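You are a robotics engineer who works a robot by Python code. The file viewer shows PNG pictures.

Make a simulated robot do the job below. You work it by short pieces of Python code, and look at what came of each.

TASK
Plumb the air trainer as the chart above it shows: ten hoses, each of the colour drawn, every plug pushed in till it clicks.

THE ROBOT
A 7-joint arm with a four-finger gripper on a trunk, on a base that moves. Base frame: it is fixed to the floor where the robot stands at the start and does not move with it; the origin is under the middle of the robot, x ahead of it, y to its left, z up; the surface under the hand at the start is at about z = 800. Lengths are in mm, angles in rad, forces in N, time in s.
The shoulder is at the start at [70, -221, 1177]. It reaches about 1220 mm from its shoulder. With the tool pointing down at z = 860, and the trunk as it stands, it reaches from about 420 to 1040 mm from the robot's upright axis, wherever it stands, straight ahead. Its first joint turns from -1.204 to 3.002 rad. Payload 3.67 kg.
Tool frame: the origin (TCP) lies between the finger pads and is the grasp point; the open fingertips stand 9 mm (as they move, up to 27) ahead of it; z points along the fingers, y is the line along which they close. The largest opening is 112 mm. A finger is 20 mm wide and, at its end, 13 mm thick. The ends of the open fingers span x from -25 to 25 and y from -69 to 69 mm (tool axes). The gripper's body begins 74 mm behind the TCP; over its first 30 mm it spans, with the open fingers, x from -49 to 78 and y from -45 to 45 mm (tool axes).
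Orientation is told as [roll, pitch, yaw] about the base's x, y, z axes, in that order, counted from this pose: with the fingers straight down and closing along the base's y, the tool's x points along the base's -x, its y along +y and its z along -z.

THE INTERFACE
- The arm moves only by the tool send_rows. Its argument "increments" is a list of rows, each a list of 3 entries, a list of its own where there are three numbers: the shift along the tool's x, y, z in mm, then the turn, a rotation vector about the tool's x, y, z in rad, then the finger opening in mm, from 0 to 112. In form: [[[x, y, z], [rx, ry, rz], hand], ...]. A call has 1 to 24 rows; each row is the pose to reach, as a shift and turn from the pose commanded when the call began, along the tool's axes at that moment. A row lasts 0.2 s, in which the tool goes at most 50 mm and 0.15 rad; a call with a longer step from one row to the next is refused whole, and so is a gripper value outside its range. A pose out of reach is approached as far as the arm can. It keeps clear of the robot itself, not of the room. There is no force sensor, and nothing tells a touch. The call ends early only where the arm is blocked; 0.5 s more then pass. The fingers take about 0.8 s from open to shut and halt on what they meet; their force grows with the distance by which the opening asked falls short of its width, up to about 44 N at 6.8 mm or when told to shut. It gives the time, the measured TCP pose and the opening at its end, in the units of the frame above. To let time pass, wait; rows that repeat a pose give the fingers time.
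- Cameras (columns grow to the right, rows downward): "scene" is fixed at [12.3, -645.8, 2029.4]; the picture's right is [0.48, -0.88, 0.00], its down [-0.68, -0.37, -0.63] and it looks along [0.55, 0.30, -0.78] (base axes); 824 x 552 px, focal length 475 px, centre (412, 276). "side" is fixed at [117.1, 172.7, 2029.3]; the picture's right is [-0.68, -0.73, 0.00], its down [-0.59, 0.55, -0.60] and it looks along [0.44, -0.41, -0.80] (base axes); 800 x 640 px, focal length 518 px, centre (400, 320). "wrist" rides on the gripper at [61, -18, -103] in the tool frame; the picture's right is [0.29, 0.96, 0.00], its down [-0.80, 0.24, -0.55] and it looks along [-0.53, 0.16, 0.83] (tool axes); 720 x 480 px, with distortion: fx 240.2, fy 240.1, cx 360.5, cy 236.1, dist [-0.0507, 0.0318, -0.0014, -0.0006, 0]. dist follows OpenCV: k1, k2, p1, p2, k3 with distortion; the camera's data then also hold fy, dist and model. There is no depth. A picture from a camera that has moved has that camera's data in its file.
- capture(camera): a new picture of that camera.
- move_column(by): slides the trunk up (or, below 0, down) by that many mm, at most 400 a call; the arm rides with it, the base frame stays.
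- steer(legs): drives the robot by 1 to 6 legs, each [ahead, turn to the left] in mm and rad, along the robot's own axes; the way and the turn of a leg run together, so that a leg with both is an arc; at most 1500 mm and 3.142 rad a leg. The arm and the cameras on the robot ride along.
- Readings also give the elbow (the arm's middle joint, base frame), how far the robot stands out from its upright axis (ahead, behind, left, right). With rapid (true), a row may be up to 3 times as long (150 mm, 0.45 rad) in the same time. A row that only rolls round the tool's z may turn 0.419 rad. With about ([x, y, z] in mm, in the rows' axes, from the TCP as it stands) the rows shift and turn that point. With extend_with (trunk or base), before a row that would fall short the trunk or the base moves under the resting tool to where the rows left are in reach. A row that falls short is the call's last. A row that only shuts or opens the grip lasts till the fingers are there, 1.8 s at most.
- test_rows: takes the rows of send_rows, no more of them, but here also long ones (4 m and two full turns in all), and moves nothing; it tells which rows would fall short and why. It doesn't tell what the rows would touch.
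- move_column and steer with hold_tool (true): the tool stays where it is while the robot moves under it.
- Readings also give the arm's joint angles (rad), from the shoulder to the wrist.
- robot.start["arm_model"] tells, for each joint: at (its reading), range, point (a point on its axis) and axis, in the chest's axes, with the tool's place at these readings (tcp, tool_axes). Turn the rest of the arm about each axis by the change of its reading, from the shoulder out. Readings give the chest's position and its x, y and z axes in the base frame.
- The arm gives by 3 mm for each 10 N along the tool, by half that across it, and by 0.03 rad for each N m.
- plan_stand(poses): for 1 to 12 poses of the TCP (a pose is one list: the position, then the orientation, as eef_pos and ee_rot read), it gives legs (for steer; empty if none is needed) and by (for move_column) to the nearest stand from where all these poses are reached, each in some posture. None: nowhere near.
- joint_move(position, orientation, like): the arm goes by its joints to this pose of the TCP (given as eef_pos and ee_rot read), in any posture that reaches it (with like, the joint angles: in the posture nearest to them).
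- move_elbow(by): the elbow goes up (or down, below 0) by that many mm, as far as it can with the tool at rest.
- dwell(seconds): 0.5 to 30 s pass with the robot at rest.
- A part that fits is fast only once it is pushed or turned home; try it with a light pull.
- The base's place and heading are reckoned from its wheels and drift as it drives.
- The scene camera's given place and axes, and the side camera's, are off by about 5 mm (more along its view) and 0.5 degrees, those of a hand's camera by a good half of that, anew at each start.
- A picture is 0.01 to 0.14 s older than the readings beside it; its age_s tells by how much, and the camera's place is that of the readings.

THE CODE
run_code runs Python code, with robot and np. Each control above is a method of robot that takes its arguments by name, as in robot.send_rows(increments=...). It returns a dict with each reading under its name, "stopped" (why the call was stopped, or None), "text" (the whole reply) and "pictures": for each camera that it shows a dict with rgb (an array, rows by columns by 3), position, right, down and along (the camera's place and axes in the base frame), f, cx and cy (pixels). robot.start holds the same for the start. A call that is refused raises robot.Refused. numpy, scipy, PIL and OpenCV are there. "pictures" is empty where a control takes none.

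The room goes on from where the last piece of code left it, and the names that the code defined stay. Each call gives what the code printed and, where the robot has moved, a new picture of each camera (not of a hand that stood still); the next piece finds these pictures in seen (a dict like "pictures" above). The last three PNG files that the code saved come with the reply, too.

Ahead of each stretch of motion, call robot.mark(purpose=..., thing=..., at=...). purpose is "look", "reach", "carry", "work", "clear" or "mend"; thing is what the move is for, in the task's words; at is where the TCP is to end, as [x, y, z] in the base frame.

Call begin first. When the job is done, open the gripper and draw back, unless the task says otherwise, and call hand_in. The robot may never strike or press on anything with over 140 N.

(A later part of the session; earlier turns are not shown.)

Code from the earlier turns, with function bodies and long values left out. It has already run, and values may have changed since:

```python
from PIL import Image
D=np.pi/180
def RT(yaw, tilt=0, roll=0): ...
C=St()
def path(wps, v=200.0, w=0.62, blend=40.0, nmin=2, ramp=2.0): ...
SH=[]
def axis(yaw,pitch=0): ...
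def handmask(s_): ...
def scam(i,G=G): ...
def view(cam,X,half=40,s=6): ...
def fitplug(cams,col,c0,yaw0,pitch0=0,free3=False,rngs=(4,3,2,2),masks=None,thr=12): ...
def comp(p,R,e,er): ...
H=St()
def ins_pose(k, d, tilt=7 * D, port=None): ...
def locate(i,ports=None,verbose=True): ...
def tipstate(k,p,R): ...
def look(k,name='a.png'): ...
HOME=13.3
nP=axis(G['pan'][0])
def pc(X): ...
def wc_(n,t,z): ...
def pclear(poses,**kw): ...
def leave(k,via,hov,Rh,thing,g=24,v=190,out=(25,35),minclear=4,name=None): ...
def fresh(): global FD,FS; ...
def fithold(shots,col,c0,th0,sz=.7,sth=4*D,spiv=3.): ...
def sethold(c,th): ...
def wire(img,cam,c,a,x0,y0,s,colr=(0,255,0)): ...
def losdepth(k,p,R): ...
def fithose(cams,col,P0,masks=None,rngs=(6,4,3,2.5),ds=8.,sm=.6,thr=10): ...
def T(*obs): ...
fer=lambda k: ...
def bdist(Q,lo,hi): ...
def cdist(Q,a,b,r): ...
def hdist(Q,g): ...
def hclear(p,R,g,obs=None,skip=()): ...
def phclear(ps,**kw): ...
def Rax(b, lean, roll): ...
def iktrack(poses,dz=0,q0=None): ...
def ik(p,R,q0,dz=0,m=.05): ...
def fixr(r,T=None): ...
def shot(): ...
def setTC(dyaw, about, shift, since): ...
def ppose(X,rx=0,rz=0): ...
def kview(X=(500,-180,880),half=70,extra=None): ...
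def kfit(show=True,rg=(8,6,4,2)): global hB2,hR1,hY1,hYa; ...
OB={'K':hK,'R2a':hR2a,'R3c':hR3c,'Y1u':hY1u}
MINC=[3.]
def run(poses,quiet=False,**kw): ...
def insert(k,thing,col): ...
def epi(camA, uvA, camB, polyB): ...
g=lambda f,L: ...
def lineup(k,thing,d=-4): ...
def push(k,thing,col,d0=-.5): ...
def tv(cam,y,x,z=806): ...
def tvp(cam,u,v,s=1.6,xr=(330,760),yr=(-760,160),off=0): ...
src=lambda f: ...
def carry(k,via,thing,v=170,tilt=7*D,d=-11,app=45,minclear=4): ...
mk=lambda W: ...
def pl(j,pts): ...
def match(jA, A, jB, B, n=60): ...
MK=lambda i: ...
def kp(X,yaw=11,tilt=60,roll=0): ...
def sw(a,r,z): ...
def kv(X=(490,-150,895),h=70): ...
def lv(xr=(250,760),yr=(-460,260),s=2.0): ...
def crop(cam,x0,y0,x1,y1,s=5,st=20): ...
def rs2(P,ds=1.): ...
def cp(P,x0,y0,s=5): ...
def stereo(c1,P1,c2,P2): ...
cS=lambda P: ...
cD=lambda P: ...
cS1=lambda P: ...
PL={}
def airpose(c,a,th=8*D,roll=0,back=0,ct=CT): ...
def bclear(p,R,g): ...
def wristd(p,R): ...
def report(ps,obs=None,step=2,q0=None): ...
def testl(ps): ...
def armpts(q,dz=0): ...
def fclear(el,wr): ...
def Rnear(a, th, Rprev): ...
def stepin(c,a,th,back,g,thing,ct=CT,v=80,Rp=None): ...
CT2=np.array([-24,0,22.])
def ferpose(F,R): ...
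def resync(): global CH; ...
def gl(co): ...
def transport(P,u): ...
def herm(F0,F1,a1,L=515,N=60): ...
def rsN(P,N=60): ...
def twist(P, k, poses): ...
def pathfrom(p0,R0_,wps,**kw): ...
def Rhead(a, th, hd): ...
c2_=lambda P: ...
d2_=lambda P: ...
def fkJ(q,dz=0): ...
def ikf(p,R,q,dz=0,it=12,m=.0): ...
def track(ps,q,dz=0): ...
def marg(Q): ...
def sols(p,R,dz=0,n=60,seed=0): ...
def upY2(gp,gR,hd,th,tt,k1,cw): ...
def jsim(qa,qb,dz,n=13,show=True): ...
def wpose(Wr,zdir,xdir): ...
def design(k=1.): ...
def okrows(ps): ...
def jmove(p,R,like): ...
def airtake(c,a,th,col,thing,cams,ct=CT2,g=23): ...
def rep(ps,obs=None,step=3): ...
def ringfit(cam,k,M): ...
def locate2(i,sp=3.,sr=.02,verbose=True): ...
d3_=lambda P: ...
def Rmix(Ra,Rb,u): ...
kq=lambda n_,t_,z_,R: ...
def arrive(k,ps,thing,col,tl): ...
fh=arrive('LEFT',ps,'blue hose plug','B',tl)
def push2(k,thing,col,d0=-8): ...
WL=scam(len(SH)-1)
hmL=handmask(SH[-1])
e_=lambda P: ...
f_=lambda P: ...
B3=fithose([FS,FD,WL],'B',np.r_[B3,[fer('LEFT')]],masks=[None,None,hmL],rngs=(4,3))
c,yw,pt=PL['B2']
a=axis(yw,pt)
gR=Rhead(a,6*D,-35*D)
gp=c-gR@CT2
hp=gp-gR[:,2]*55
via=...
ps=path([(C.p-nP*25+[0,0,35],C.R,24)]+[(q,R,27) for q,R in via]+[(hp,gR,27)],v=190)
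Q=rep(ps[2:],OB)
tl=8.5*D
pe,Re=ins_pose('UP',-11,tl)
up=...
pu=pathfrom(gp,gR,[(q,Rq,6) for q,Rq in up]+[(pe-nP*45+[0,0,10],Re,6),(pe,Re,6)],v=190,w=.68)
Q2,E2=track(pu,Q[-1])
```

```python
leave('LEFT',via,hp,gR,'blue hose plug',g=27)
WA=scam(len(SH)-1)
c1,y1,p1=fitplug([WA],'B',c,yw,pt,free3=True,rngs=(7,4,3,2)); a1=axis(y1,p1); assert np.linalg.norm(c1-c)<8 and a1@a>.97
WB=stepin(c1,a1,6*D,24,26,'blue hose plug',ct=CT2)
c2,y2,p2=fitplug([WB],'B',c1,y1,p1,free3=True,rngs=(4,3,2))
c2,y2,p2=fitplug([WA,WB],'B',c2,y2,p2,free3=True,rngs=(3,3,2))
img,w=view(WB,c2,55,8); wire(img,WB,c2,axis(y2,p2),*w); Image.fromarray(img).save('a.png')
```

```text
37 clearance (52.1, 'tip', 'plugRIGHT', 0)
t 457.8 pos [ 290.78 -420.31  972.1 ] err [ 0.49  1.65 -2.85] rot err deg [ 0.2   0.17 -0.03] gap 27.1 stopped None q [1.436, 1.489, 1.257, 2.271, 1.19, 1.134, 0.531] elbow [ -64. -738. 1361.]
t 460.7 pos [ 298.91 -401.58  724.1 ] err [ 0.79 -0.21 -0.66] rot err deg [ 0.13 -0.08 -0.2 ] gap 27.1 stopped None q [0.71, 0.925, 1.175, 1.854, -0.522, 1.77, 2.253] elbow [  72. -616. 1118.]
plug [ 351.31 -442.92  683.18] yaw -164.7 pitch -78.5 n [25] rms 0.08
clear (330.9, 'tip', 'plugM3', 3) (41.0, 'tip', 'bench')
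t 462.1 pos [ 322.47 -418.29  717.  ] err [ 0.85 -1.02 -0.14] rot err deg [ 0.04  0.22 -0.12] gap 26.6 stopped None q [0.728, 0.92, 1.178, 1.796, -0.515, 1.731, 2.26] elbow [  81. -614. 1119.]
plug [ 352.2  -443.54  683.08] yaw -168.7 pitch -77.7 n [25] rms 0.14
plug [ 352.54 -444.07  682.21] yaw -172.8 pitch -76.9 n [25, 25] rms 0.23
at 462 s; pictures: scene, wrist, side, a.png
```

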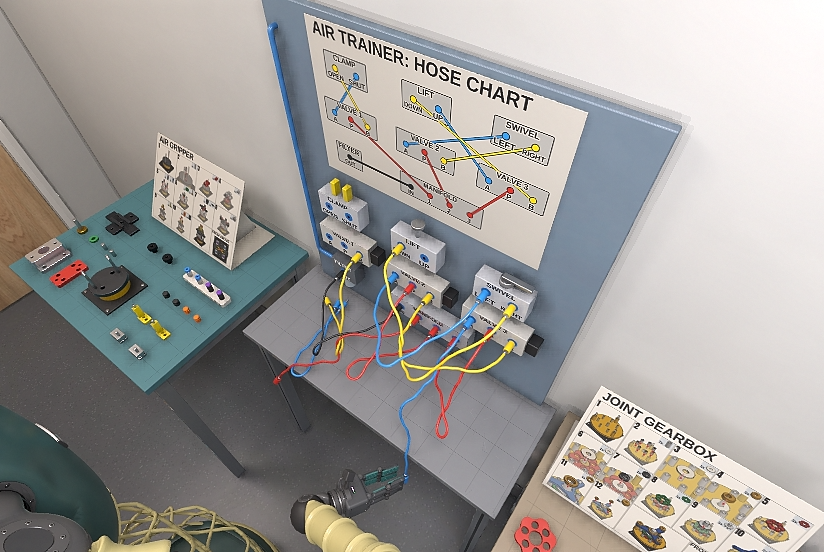

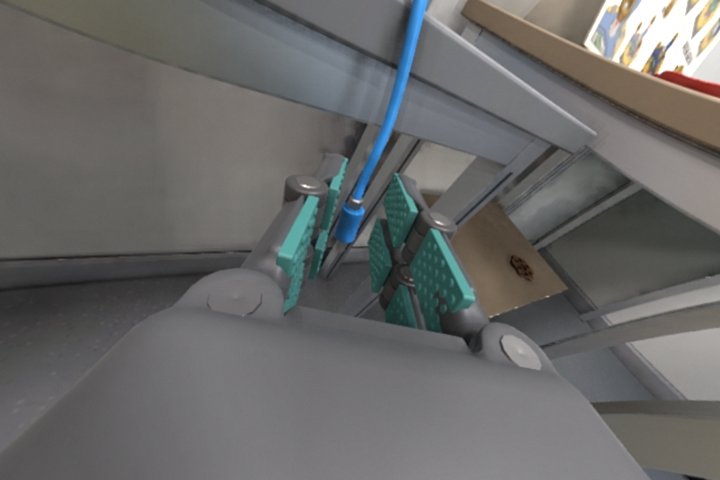

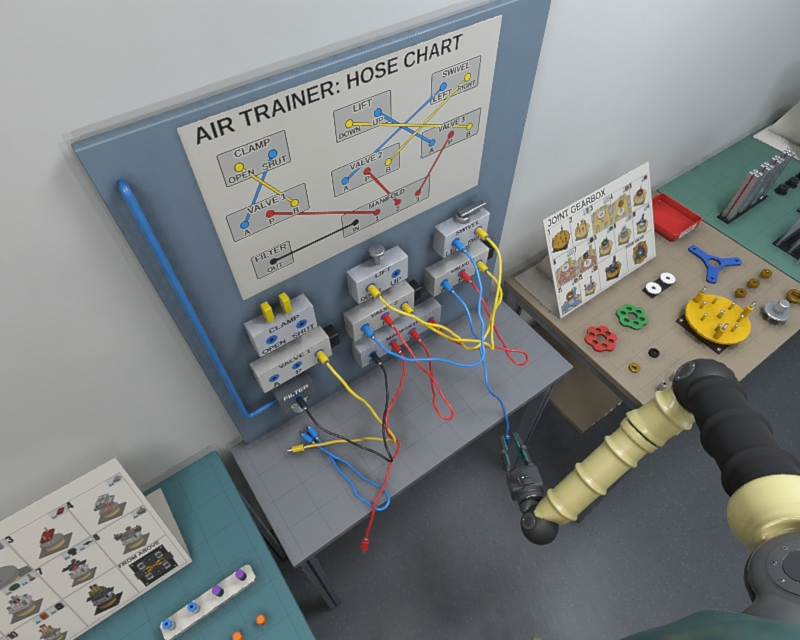

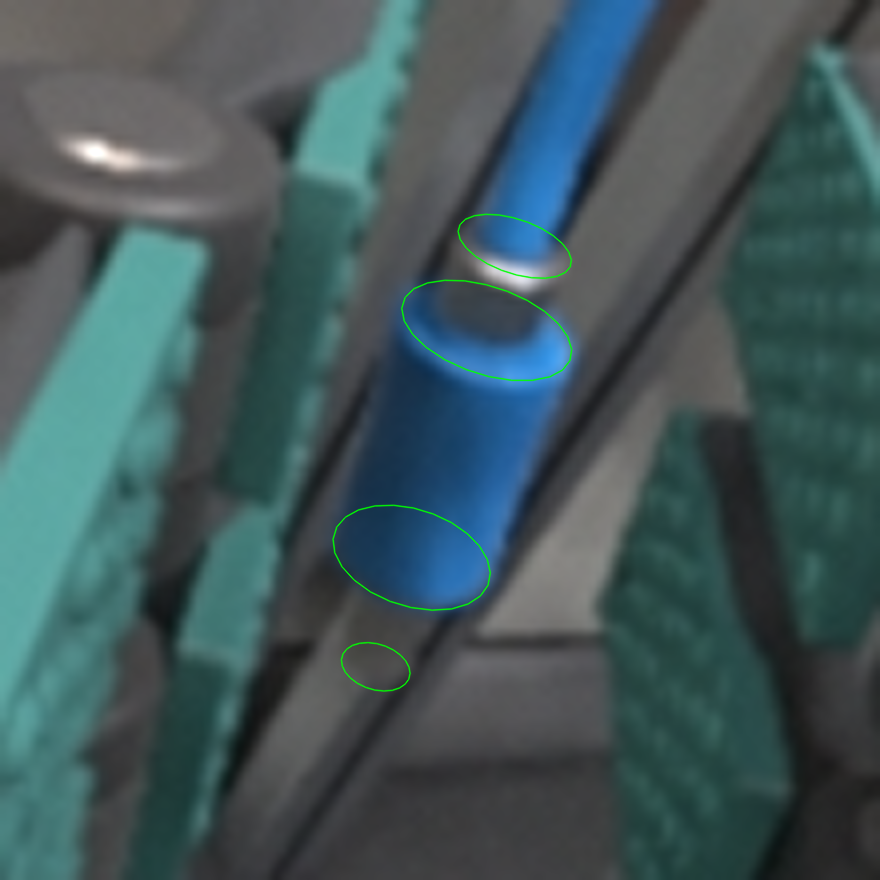

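```python
airtake(c2,axis(y2,p2),5.5*D,'B','blue hose plug',[WB],ct=CT2)
tl=H.th+1.2*D; pe,Re=ins_pose('UP',-11,tl)
up=[ferpose(wc_(-335,-195,770),RT(-205*D,-52*D)),ferpose(wc_(-358,-185,900),RT(-190*D,-15*D)),ferpose(wc_(-365,-165,1090),RT(-165*D,5*D)),ferpose(wc_(-345,-125,1225),RT(-110*D,8*D)),ferpose(wc_(-250,-65,1255),RT(-45*D,6*D))]
ps=path([(q,Rq,6) for q,Rq in up],v=190,w=.68); obs={k:v for k,v in OB.items() if k!='B2'}; Q=rep(ps,obs,step=4); okrows(ps)
```

```text
clear (318.2, 'tip', 'panel', 3) (40.4, 'tip', 'bench')
t 463.4 pos [ 342.13 -432.51  709.9 ] err [-0.15 -0.57 -0.85] rot err deg [ 0.13  0.07 -0.03] gap 22.8 stopped None q [0.733, 0.932, 1.204, 1.765, -0.492, 1.656, 2.262] elbow [  77. -622. 1126.]
plug [ 351.46 -442.74  683.63] yaw -160.4 pitch -78.6 n [25, 14] rms 0.48
before closing, in tool [-22.44  -0.91  21.6 ] [-0.99  0.01  0.12]
t 464.1 pos [ 342.23 -431.71  712.  ] err [-0.43  0.27  0.06] rot err deg [0.15 0.13 0.02] gap 15.6 stopped None q [0.735, 0.934, 1.204, 1.768, -0.49, 1.656, 2.26] elbow [  77. -622. 1126.]
held [-23.71   0.    21.79] 7.156741318788443
in hand [-24.26  22.03] angle 8.9 [ 0.22 -0.5   0.15  0.07  0.69 -0.18]
[ 316. -434.  763.] [ 0.83  1.14  1.2   2.03 -0.36  1.4   2.2 ] 0.0 [  36. -681. 1200.] (169.5, 'cam', 'R3') (19.2, 'tip', 'bench')
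[ 298. -430.  861.] [1.1  1.4  1.24 2.26 0.3  1.02 1.66] 0.1 [ -36. -729. 1313.] (123.0, 'knuckle', 'R3') (64.7, 'tip', 'bench')
[ 294. -419.  983.] [1.36 1.48 1.36 2.3  1.13 1.2  0.93] 0.0 [ -61. -737. 1354.] (77.9, 'cam', 'B3') (169.3, 'tip', 'bench')
[ 297. -401. 1118.] [1.55 1.42 1.5  2.28 1.55 1.58 0.52] 0.0 [ -26. -731. 1374.] (119.7, 'tip', 'B3') (294.9, 'tip', 'bench')
[ 309. -379. 1193.] [1.65 1.35 1.57 2.28 1.63 1.74 0.07] 0.0 [  11. -722. 1390.] (120.5, 'tip', 'B3') (367.5, 'tip', 'bench')
[ 332. -357. 1248.] [ 1.71  1.27  1.62  2.26  1.67  1.81 -0.4 ] 0.0 [  50. -708. 1407.] (148.3, 'tip', 'B3') (420.2, 'tip', 'bench')
[ 377. -336. 1262.] [ 1.71  1.19  1.64  2.19  1.64  1.78 -0.93] 0.0 [  84. -693. 1412.] (138.3, 'tip', 'B3') (433.2, 'tip', 'bench')
[ 414. -318. 1273.] [ 1.71  1.14  1.66  2.12  1.63  1.74 -1.38] 0.1 [ 109. -680. 1416.] (142.2, 'tip', 'B3') (445.2, 'tip', 'bench')
rows 31 margin 0.19 max step 0.26 panel (212.5, 'tip', 'plugDOWN', 30) hose (77.0, 'cam', 'B3', 11) bench (19.2, 'tip', 'bench')
every row is in reach
at 464 s; pictures: scene, wrist, side, a.png
```

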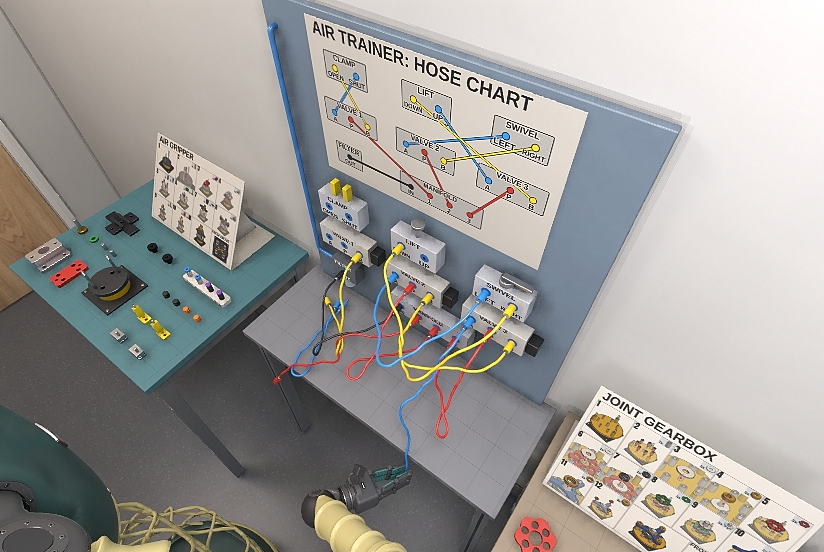

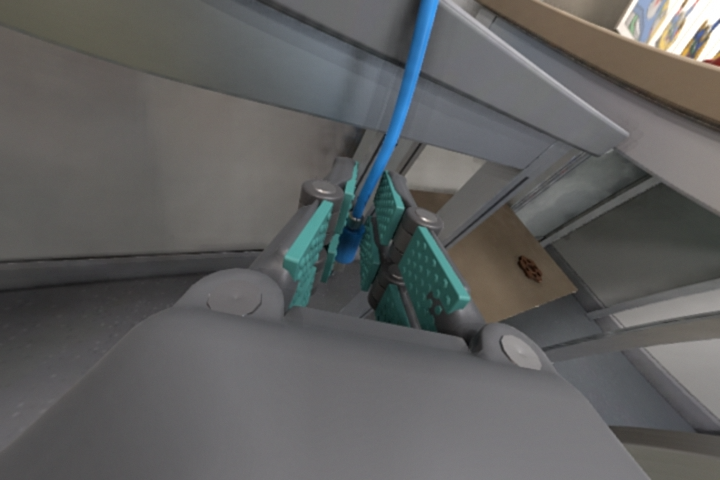

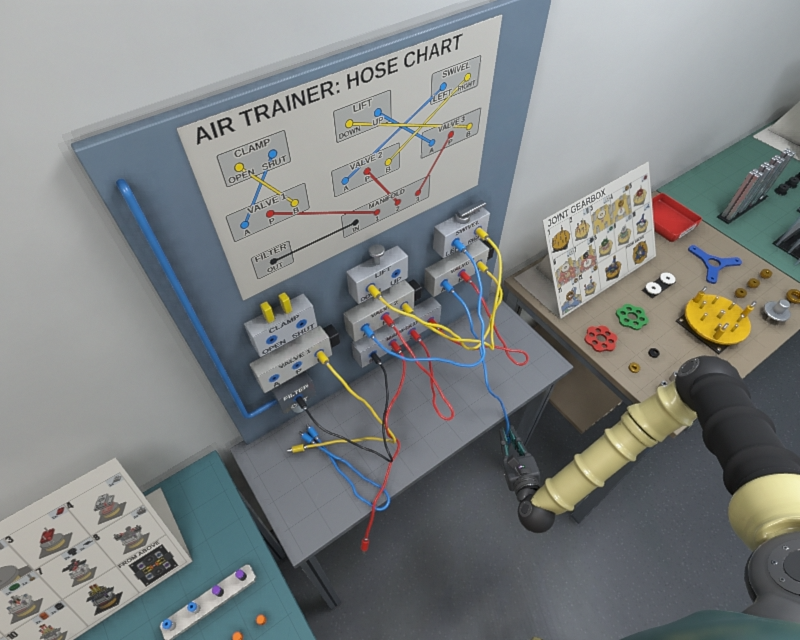

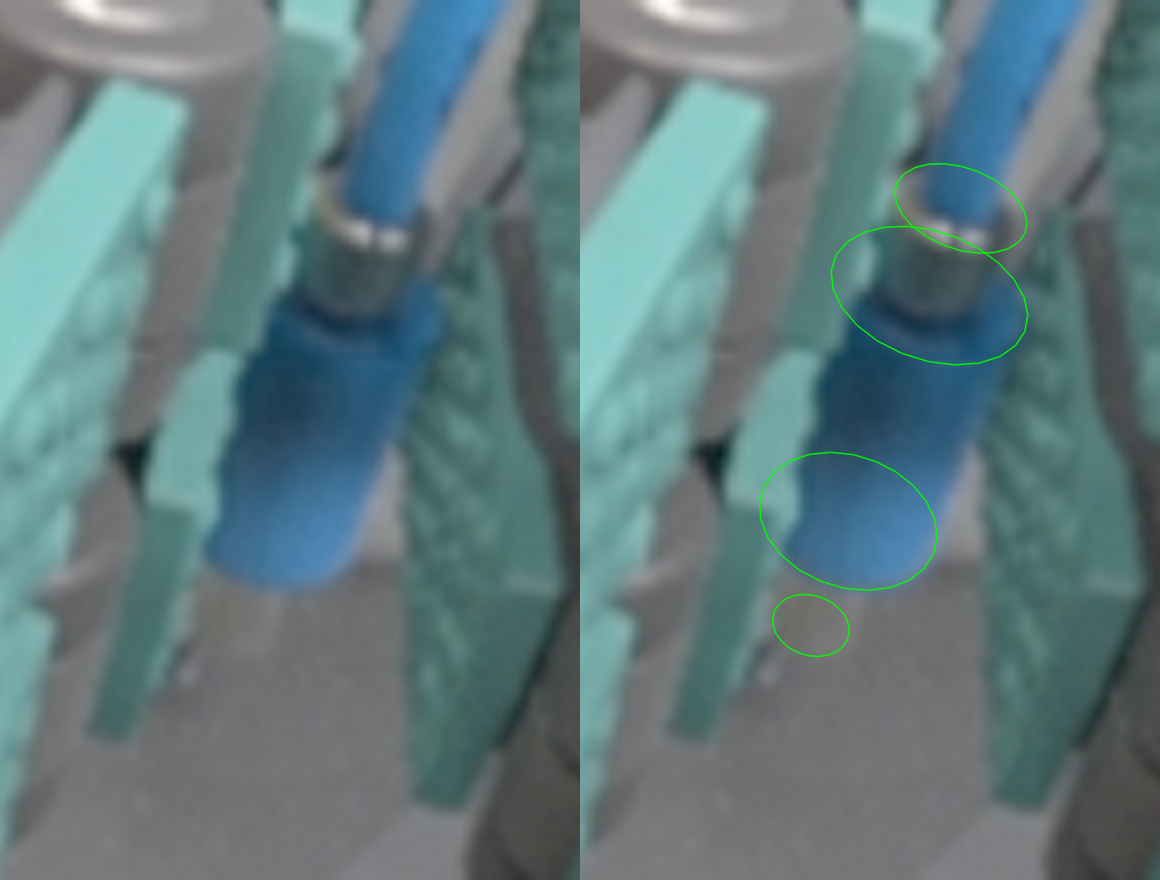

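```python
robot.mark(purpose='carry',thing='blue hose plug',at=pe.tolist())
run(ps); shot(); fresh()
Image.fromarray(np.hstack([crop(FS,330,230,530,430,4),crop(FD,350,220,550,420,4)])).save('a.png')
fithold([len(SH)-1],'B',H.c.copy(),H.th,sz=.7,sth=3*D)
```

```text
t 469.5 pos [ 344.6 -350.9 1251.1] err [ 1.5   0.43 -0.08] rot err deg [-0.19  0.01  0.01] gap 15.6 stopped None q [1.733, 1.243, 1.593, 2.241, 1.656, 1.794, -0.529] elbow [  62. -701. 1414.]
t 471.5 pos [ 412.78 -318.73 1272.  ] err [-0.73 -0.54 -1.32] rot err deg [ 0.03 -0.37 -0.  ] gap 15.6 stopped None q [1.696, 1.14, 1.66, 2.129, 1.614, 1.731, -1.374] elbow [ 108. -681. 1419.]
in hand [-24.33  22.18] angle 9.9 [-0.33  0.29  0.03  0.06  0.34 -0.02]
at 472 s; pictures: scene, wrist, side, a.png
```

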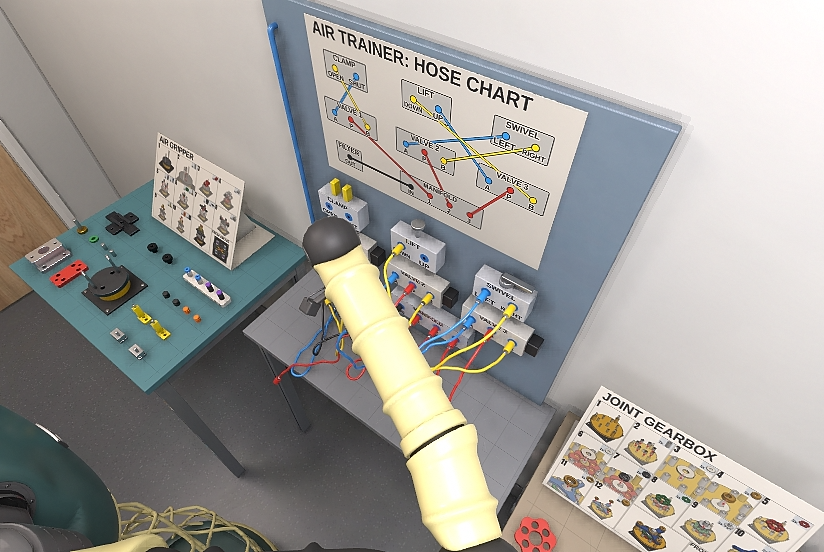

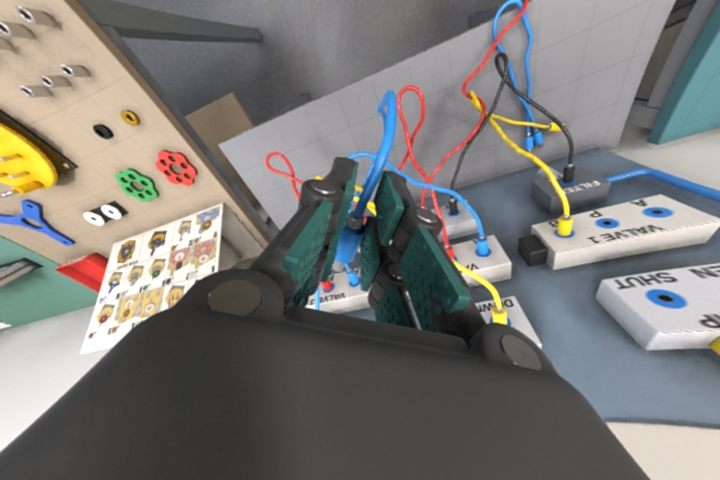

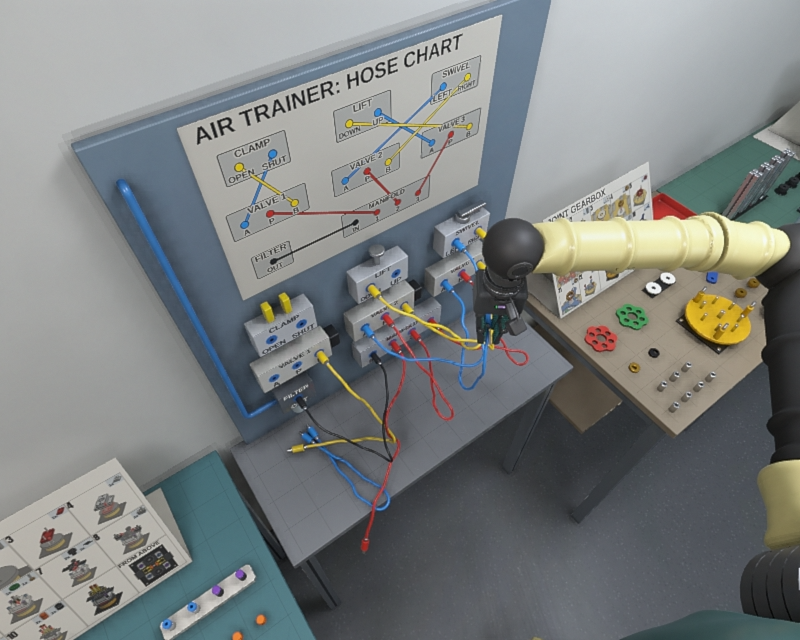

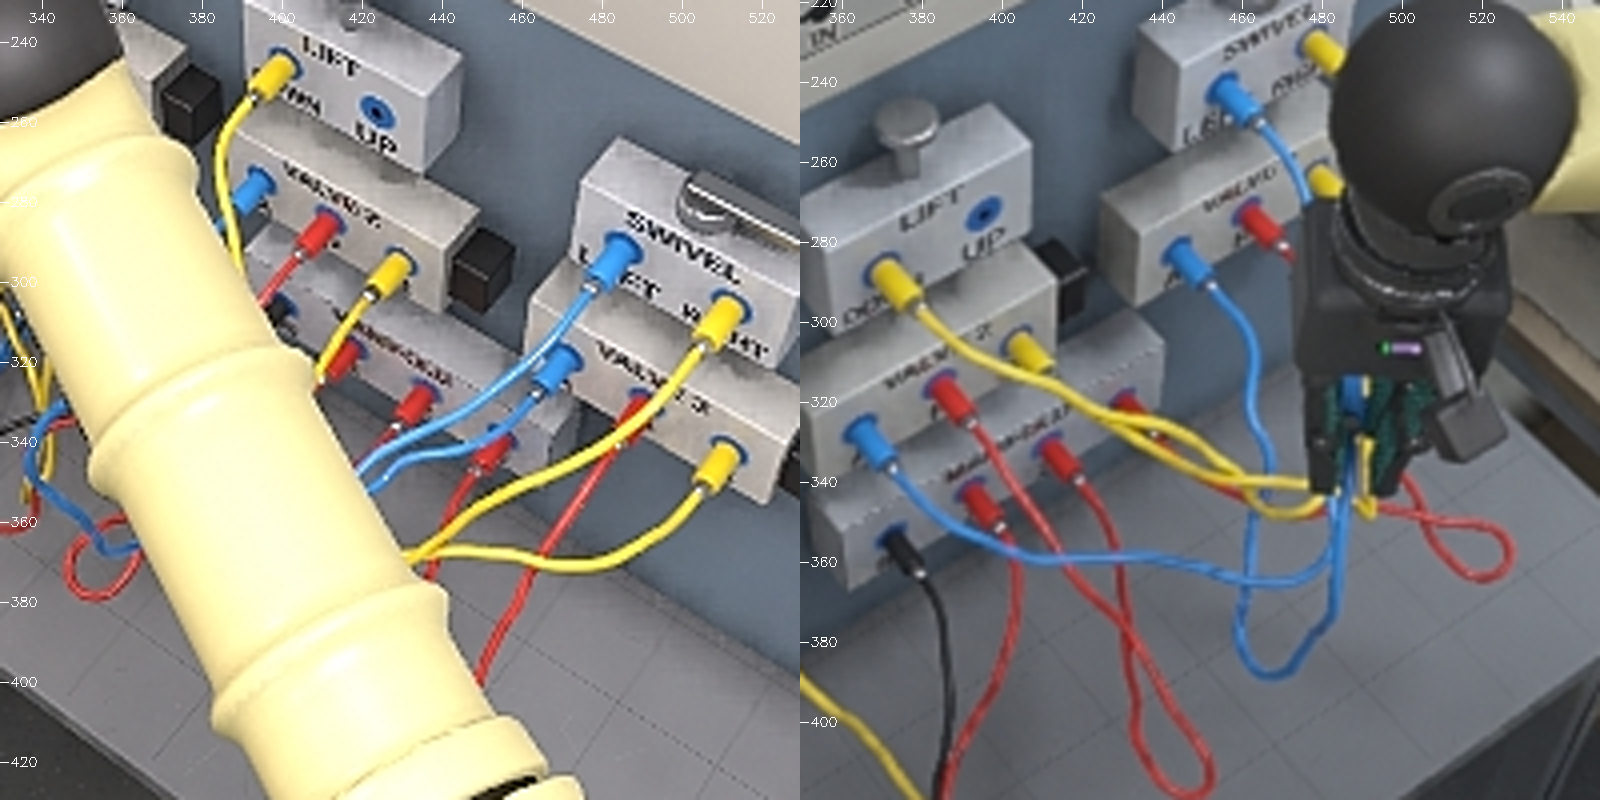

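```python
sethold(np.array([-24.3,0,22.1]),9.5*D); tl=10.8*D; pe,Re=ins_pose('UP',-11,tl)
ps=path([(pe-nP*75+[0,0,25],RT(-14*D,9*D),6),(pe-nP*35+[0,0,4],Re,6),(pe,Re,6)],v=150); print(phclear(ps,obs=obs),pclear(ps))
fh=arrive('UP',ps,'blue hose plug','B',tl)
```

```text
(13.2, 'tip', 'Y3', 7) (37.8, 'tip', 'top', 8)
t 473.8 pos [ 601.96 -314.67 1214.7 ] err [-1.02 -0.46 -0.39] rot err deg [0.12 0.07 0.07] gap 15.6 stopped None q [1.6, 0.939, 1.62, 1.728, 1.45, 1.524, -2.225] elbow [ 196. -621. 1399.]
locate [-0.22  0.03  0.12] [-0.01  0.06 -0.2 ] bias 0.01 [('OPEN', 28), ('SHUT', 28), ('1A', 28), ('1P', 28), ('1B', 18), ('OUT', 18), ('UP', 12), ('M2', 15), ('LEFT', 15), ('3A', 22), ('3P', 20), ('3B', 19)] rms 0.33
tip vs UP depth -11.5 left 0.3 up 0.1 | axis left -0.2 up 1.3 deg
in hand [-24.12  22.15] angle 10.0 [ 0.43 -0.55  0.07 -0.    0.18  0.06]
at 474 s; pictures: scene, wrist, side, a.png
```

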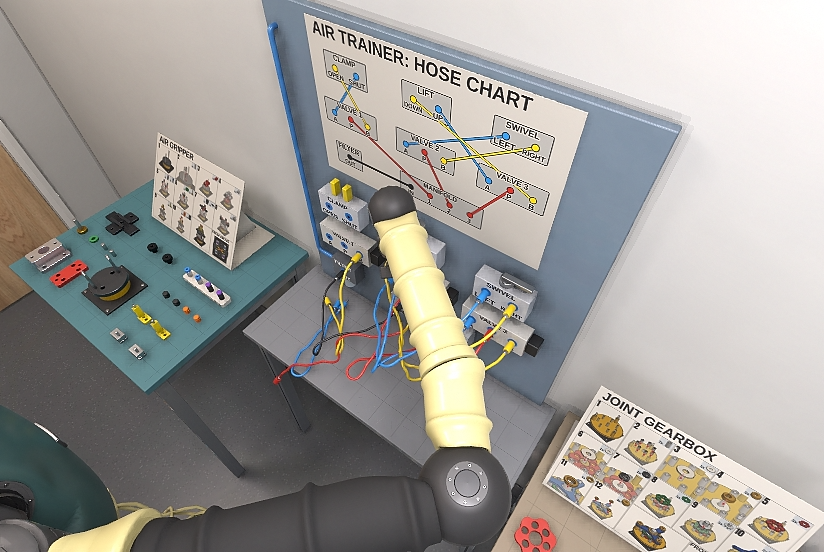

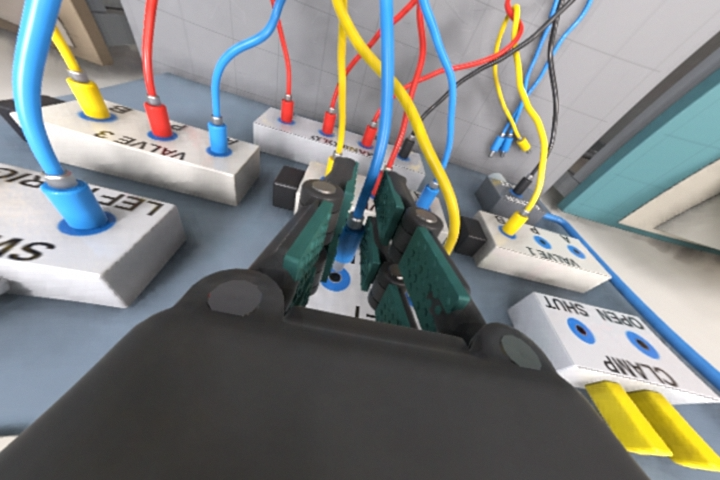

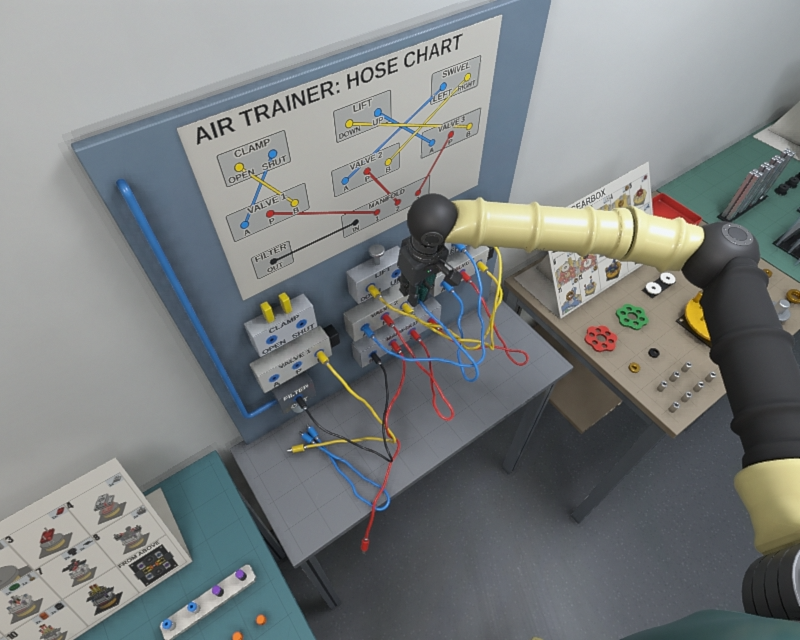

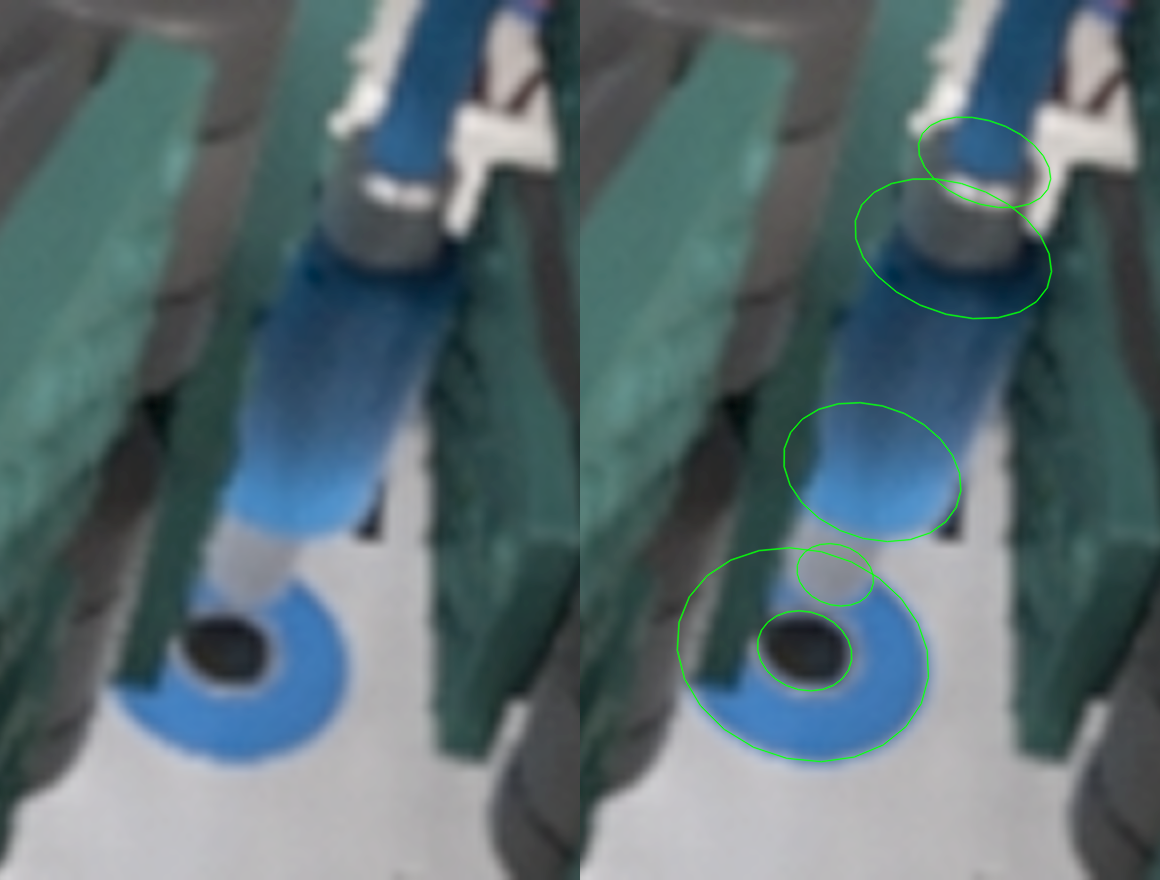

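```python
sethold(np.array([-24.2,0,22.15]),9.8*D); H.tilt=11.0*D
push2('UP','blue hose plug into LIFT UP','B')
```

```text
tip vs UP depth 6.5 left 0.7 up 0.8 | axis left 0.0 up 0.9 deg
los 7.450205685298991
tip vs UP depth 12.3 left 0.4 up 0.9 | axis left 0.1 up 0.3 deg
tip vs UP depth 12.1 left 0.4 up 1.1 | axis left 0.2 up 1.3 deg
holds 12.29 12.11 los 13.35 13.37 gap 15.6
at 477 s; pictures: scene, wrist, side, a.png
```

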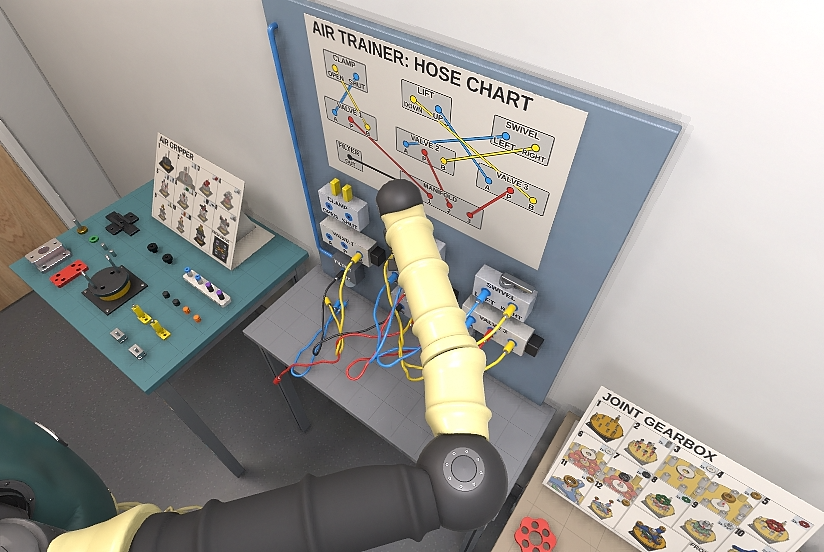

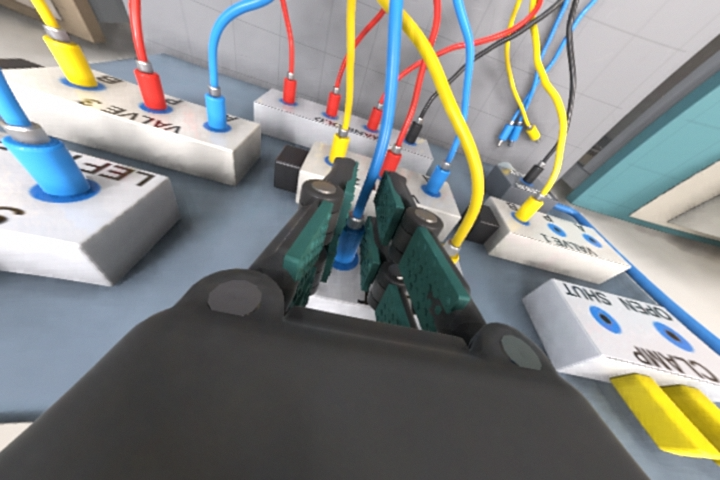

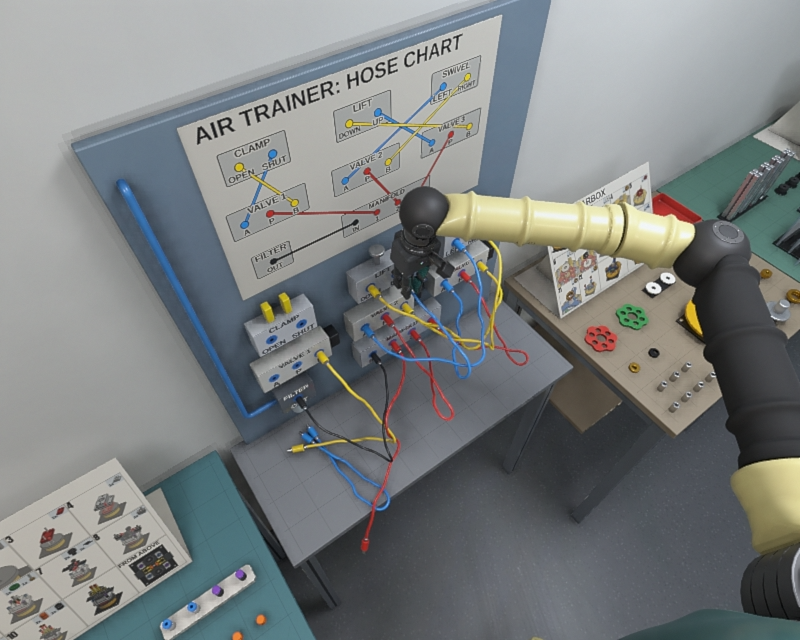

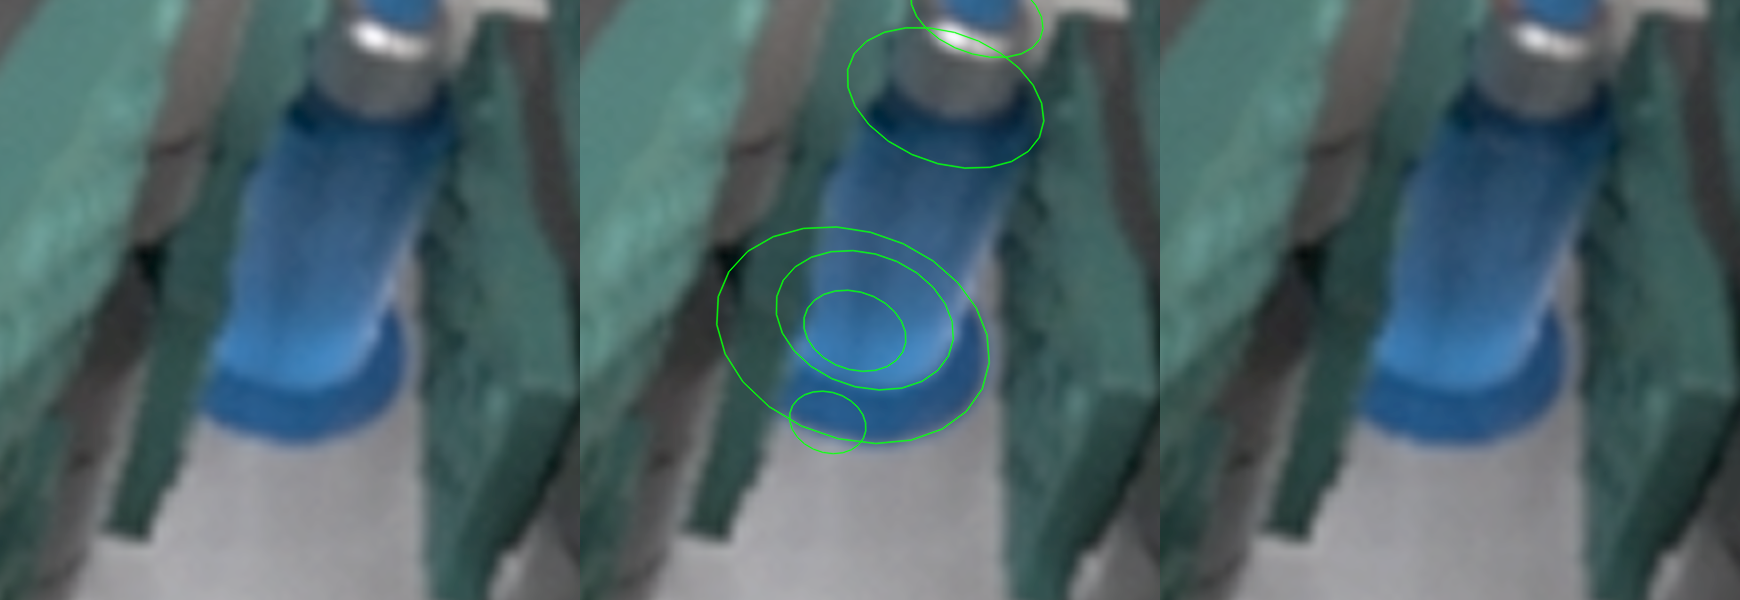

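```python
fresh()
iK=[j for j in range(len(SH)) if 471<SH[j]['last']['time']<472.5][0]; WK=scam(iK)
Image.fromarray(np.hstack([crop(FS,265,245,425,395,5),crop(FD,275,340,425,560,5)[:750]])).save('a.png')
Image.fromarray(crop(FD,275,340,425,560,6)).save('b.png')
Image.fromarray(crop(WK,400,0,600,250,6)).save('c.png')
```

```text
at 477 s; pictures: a.png, b.png, c.png
```

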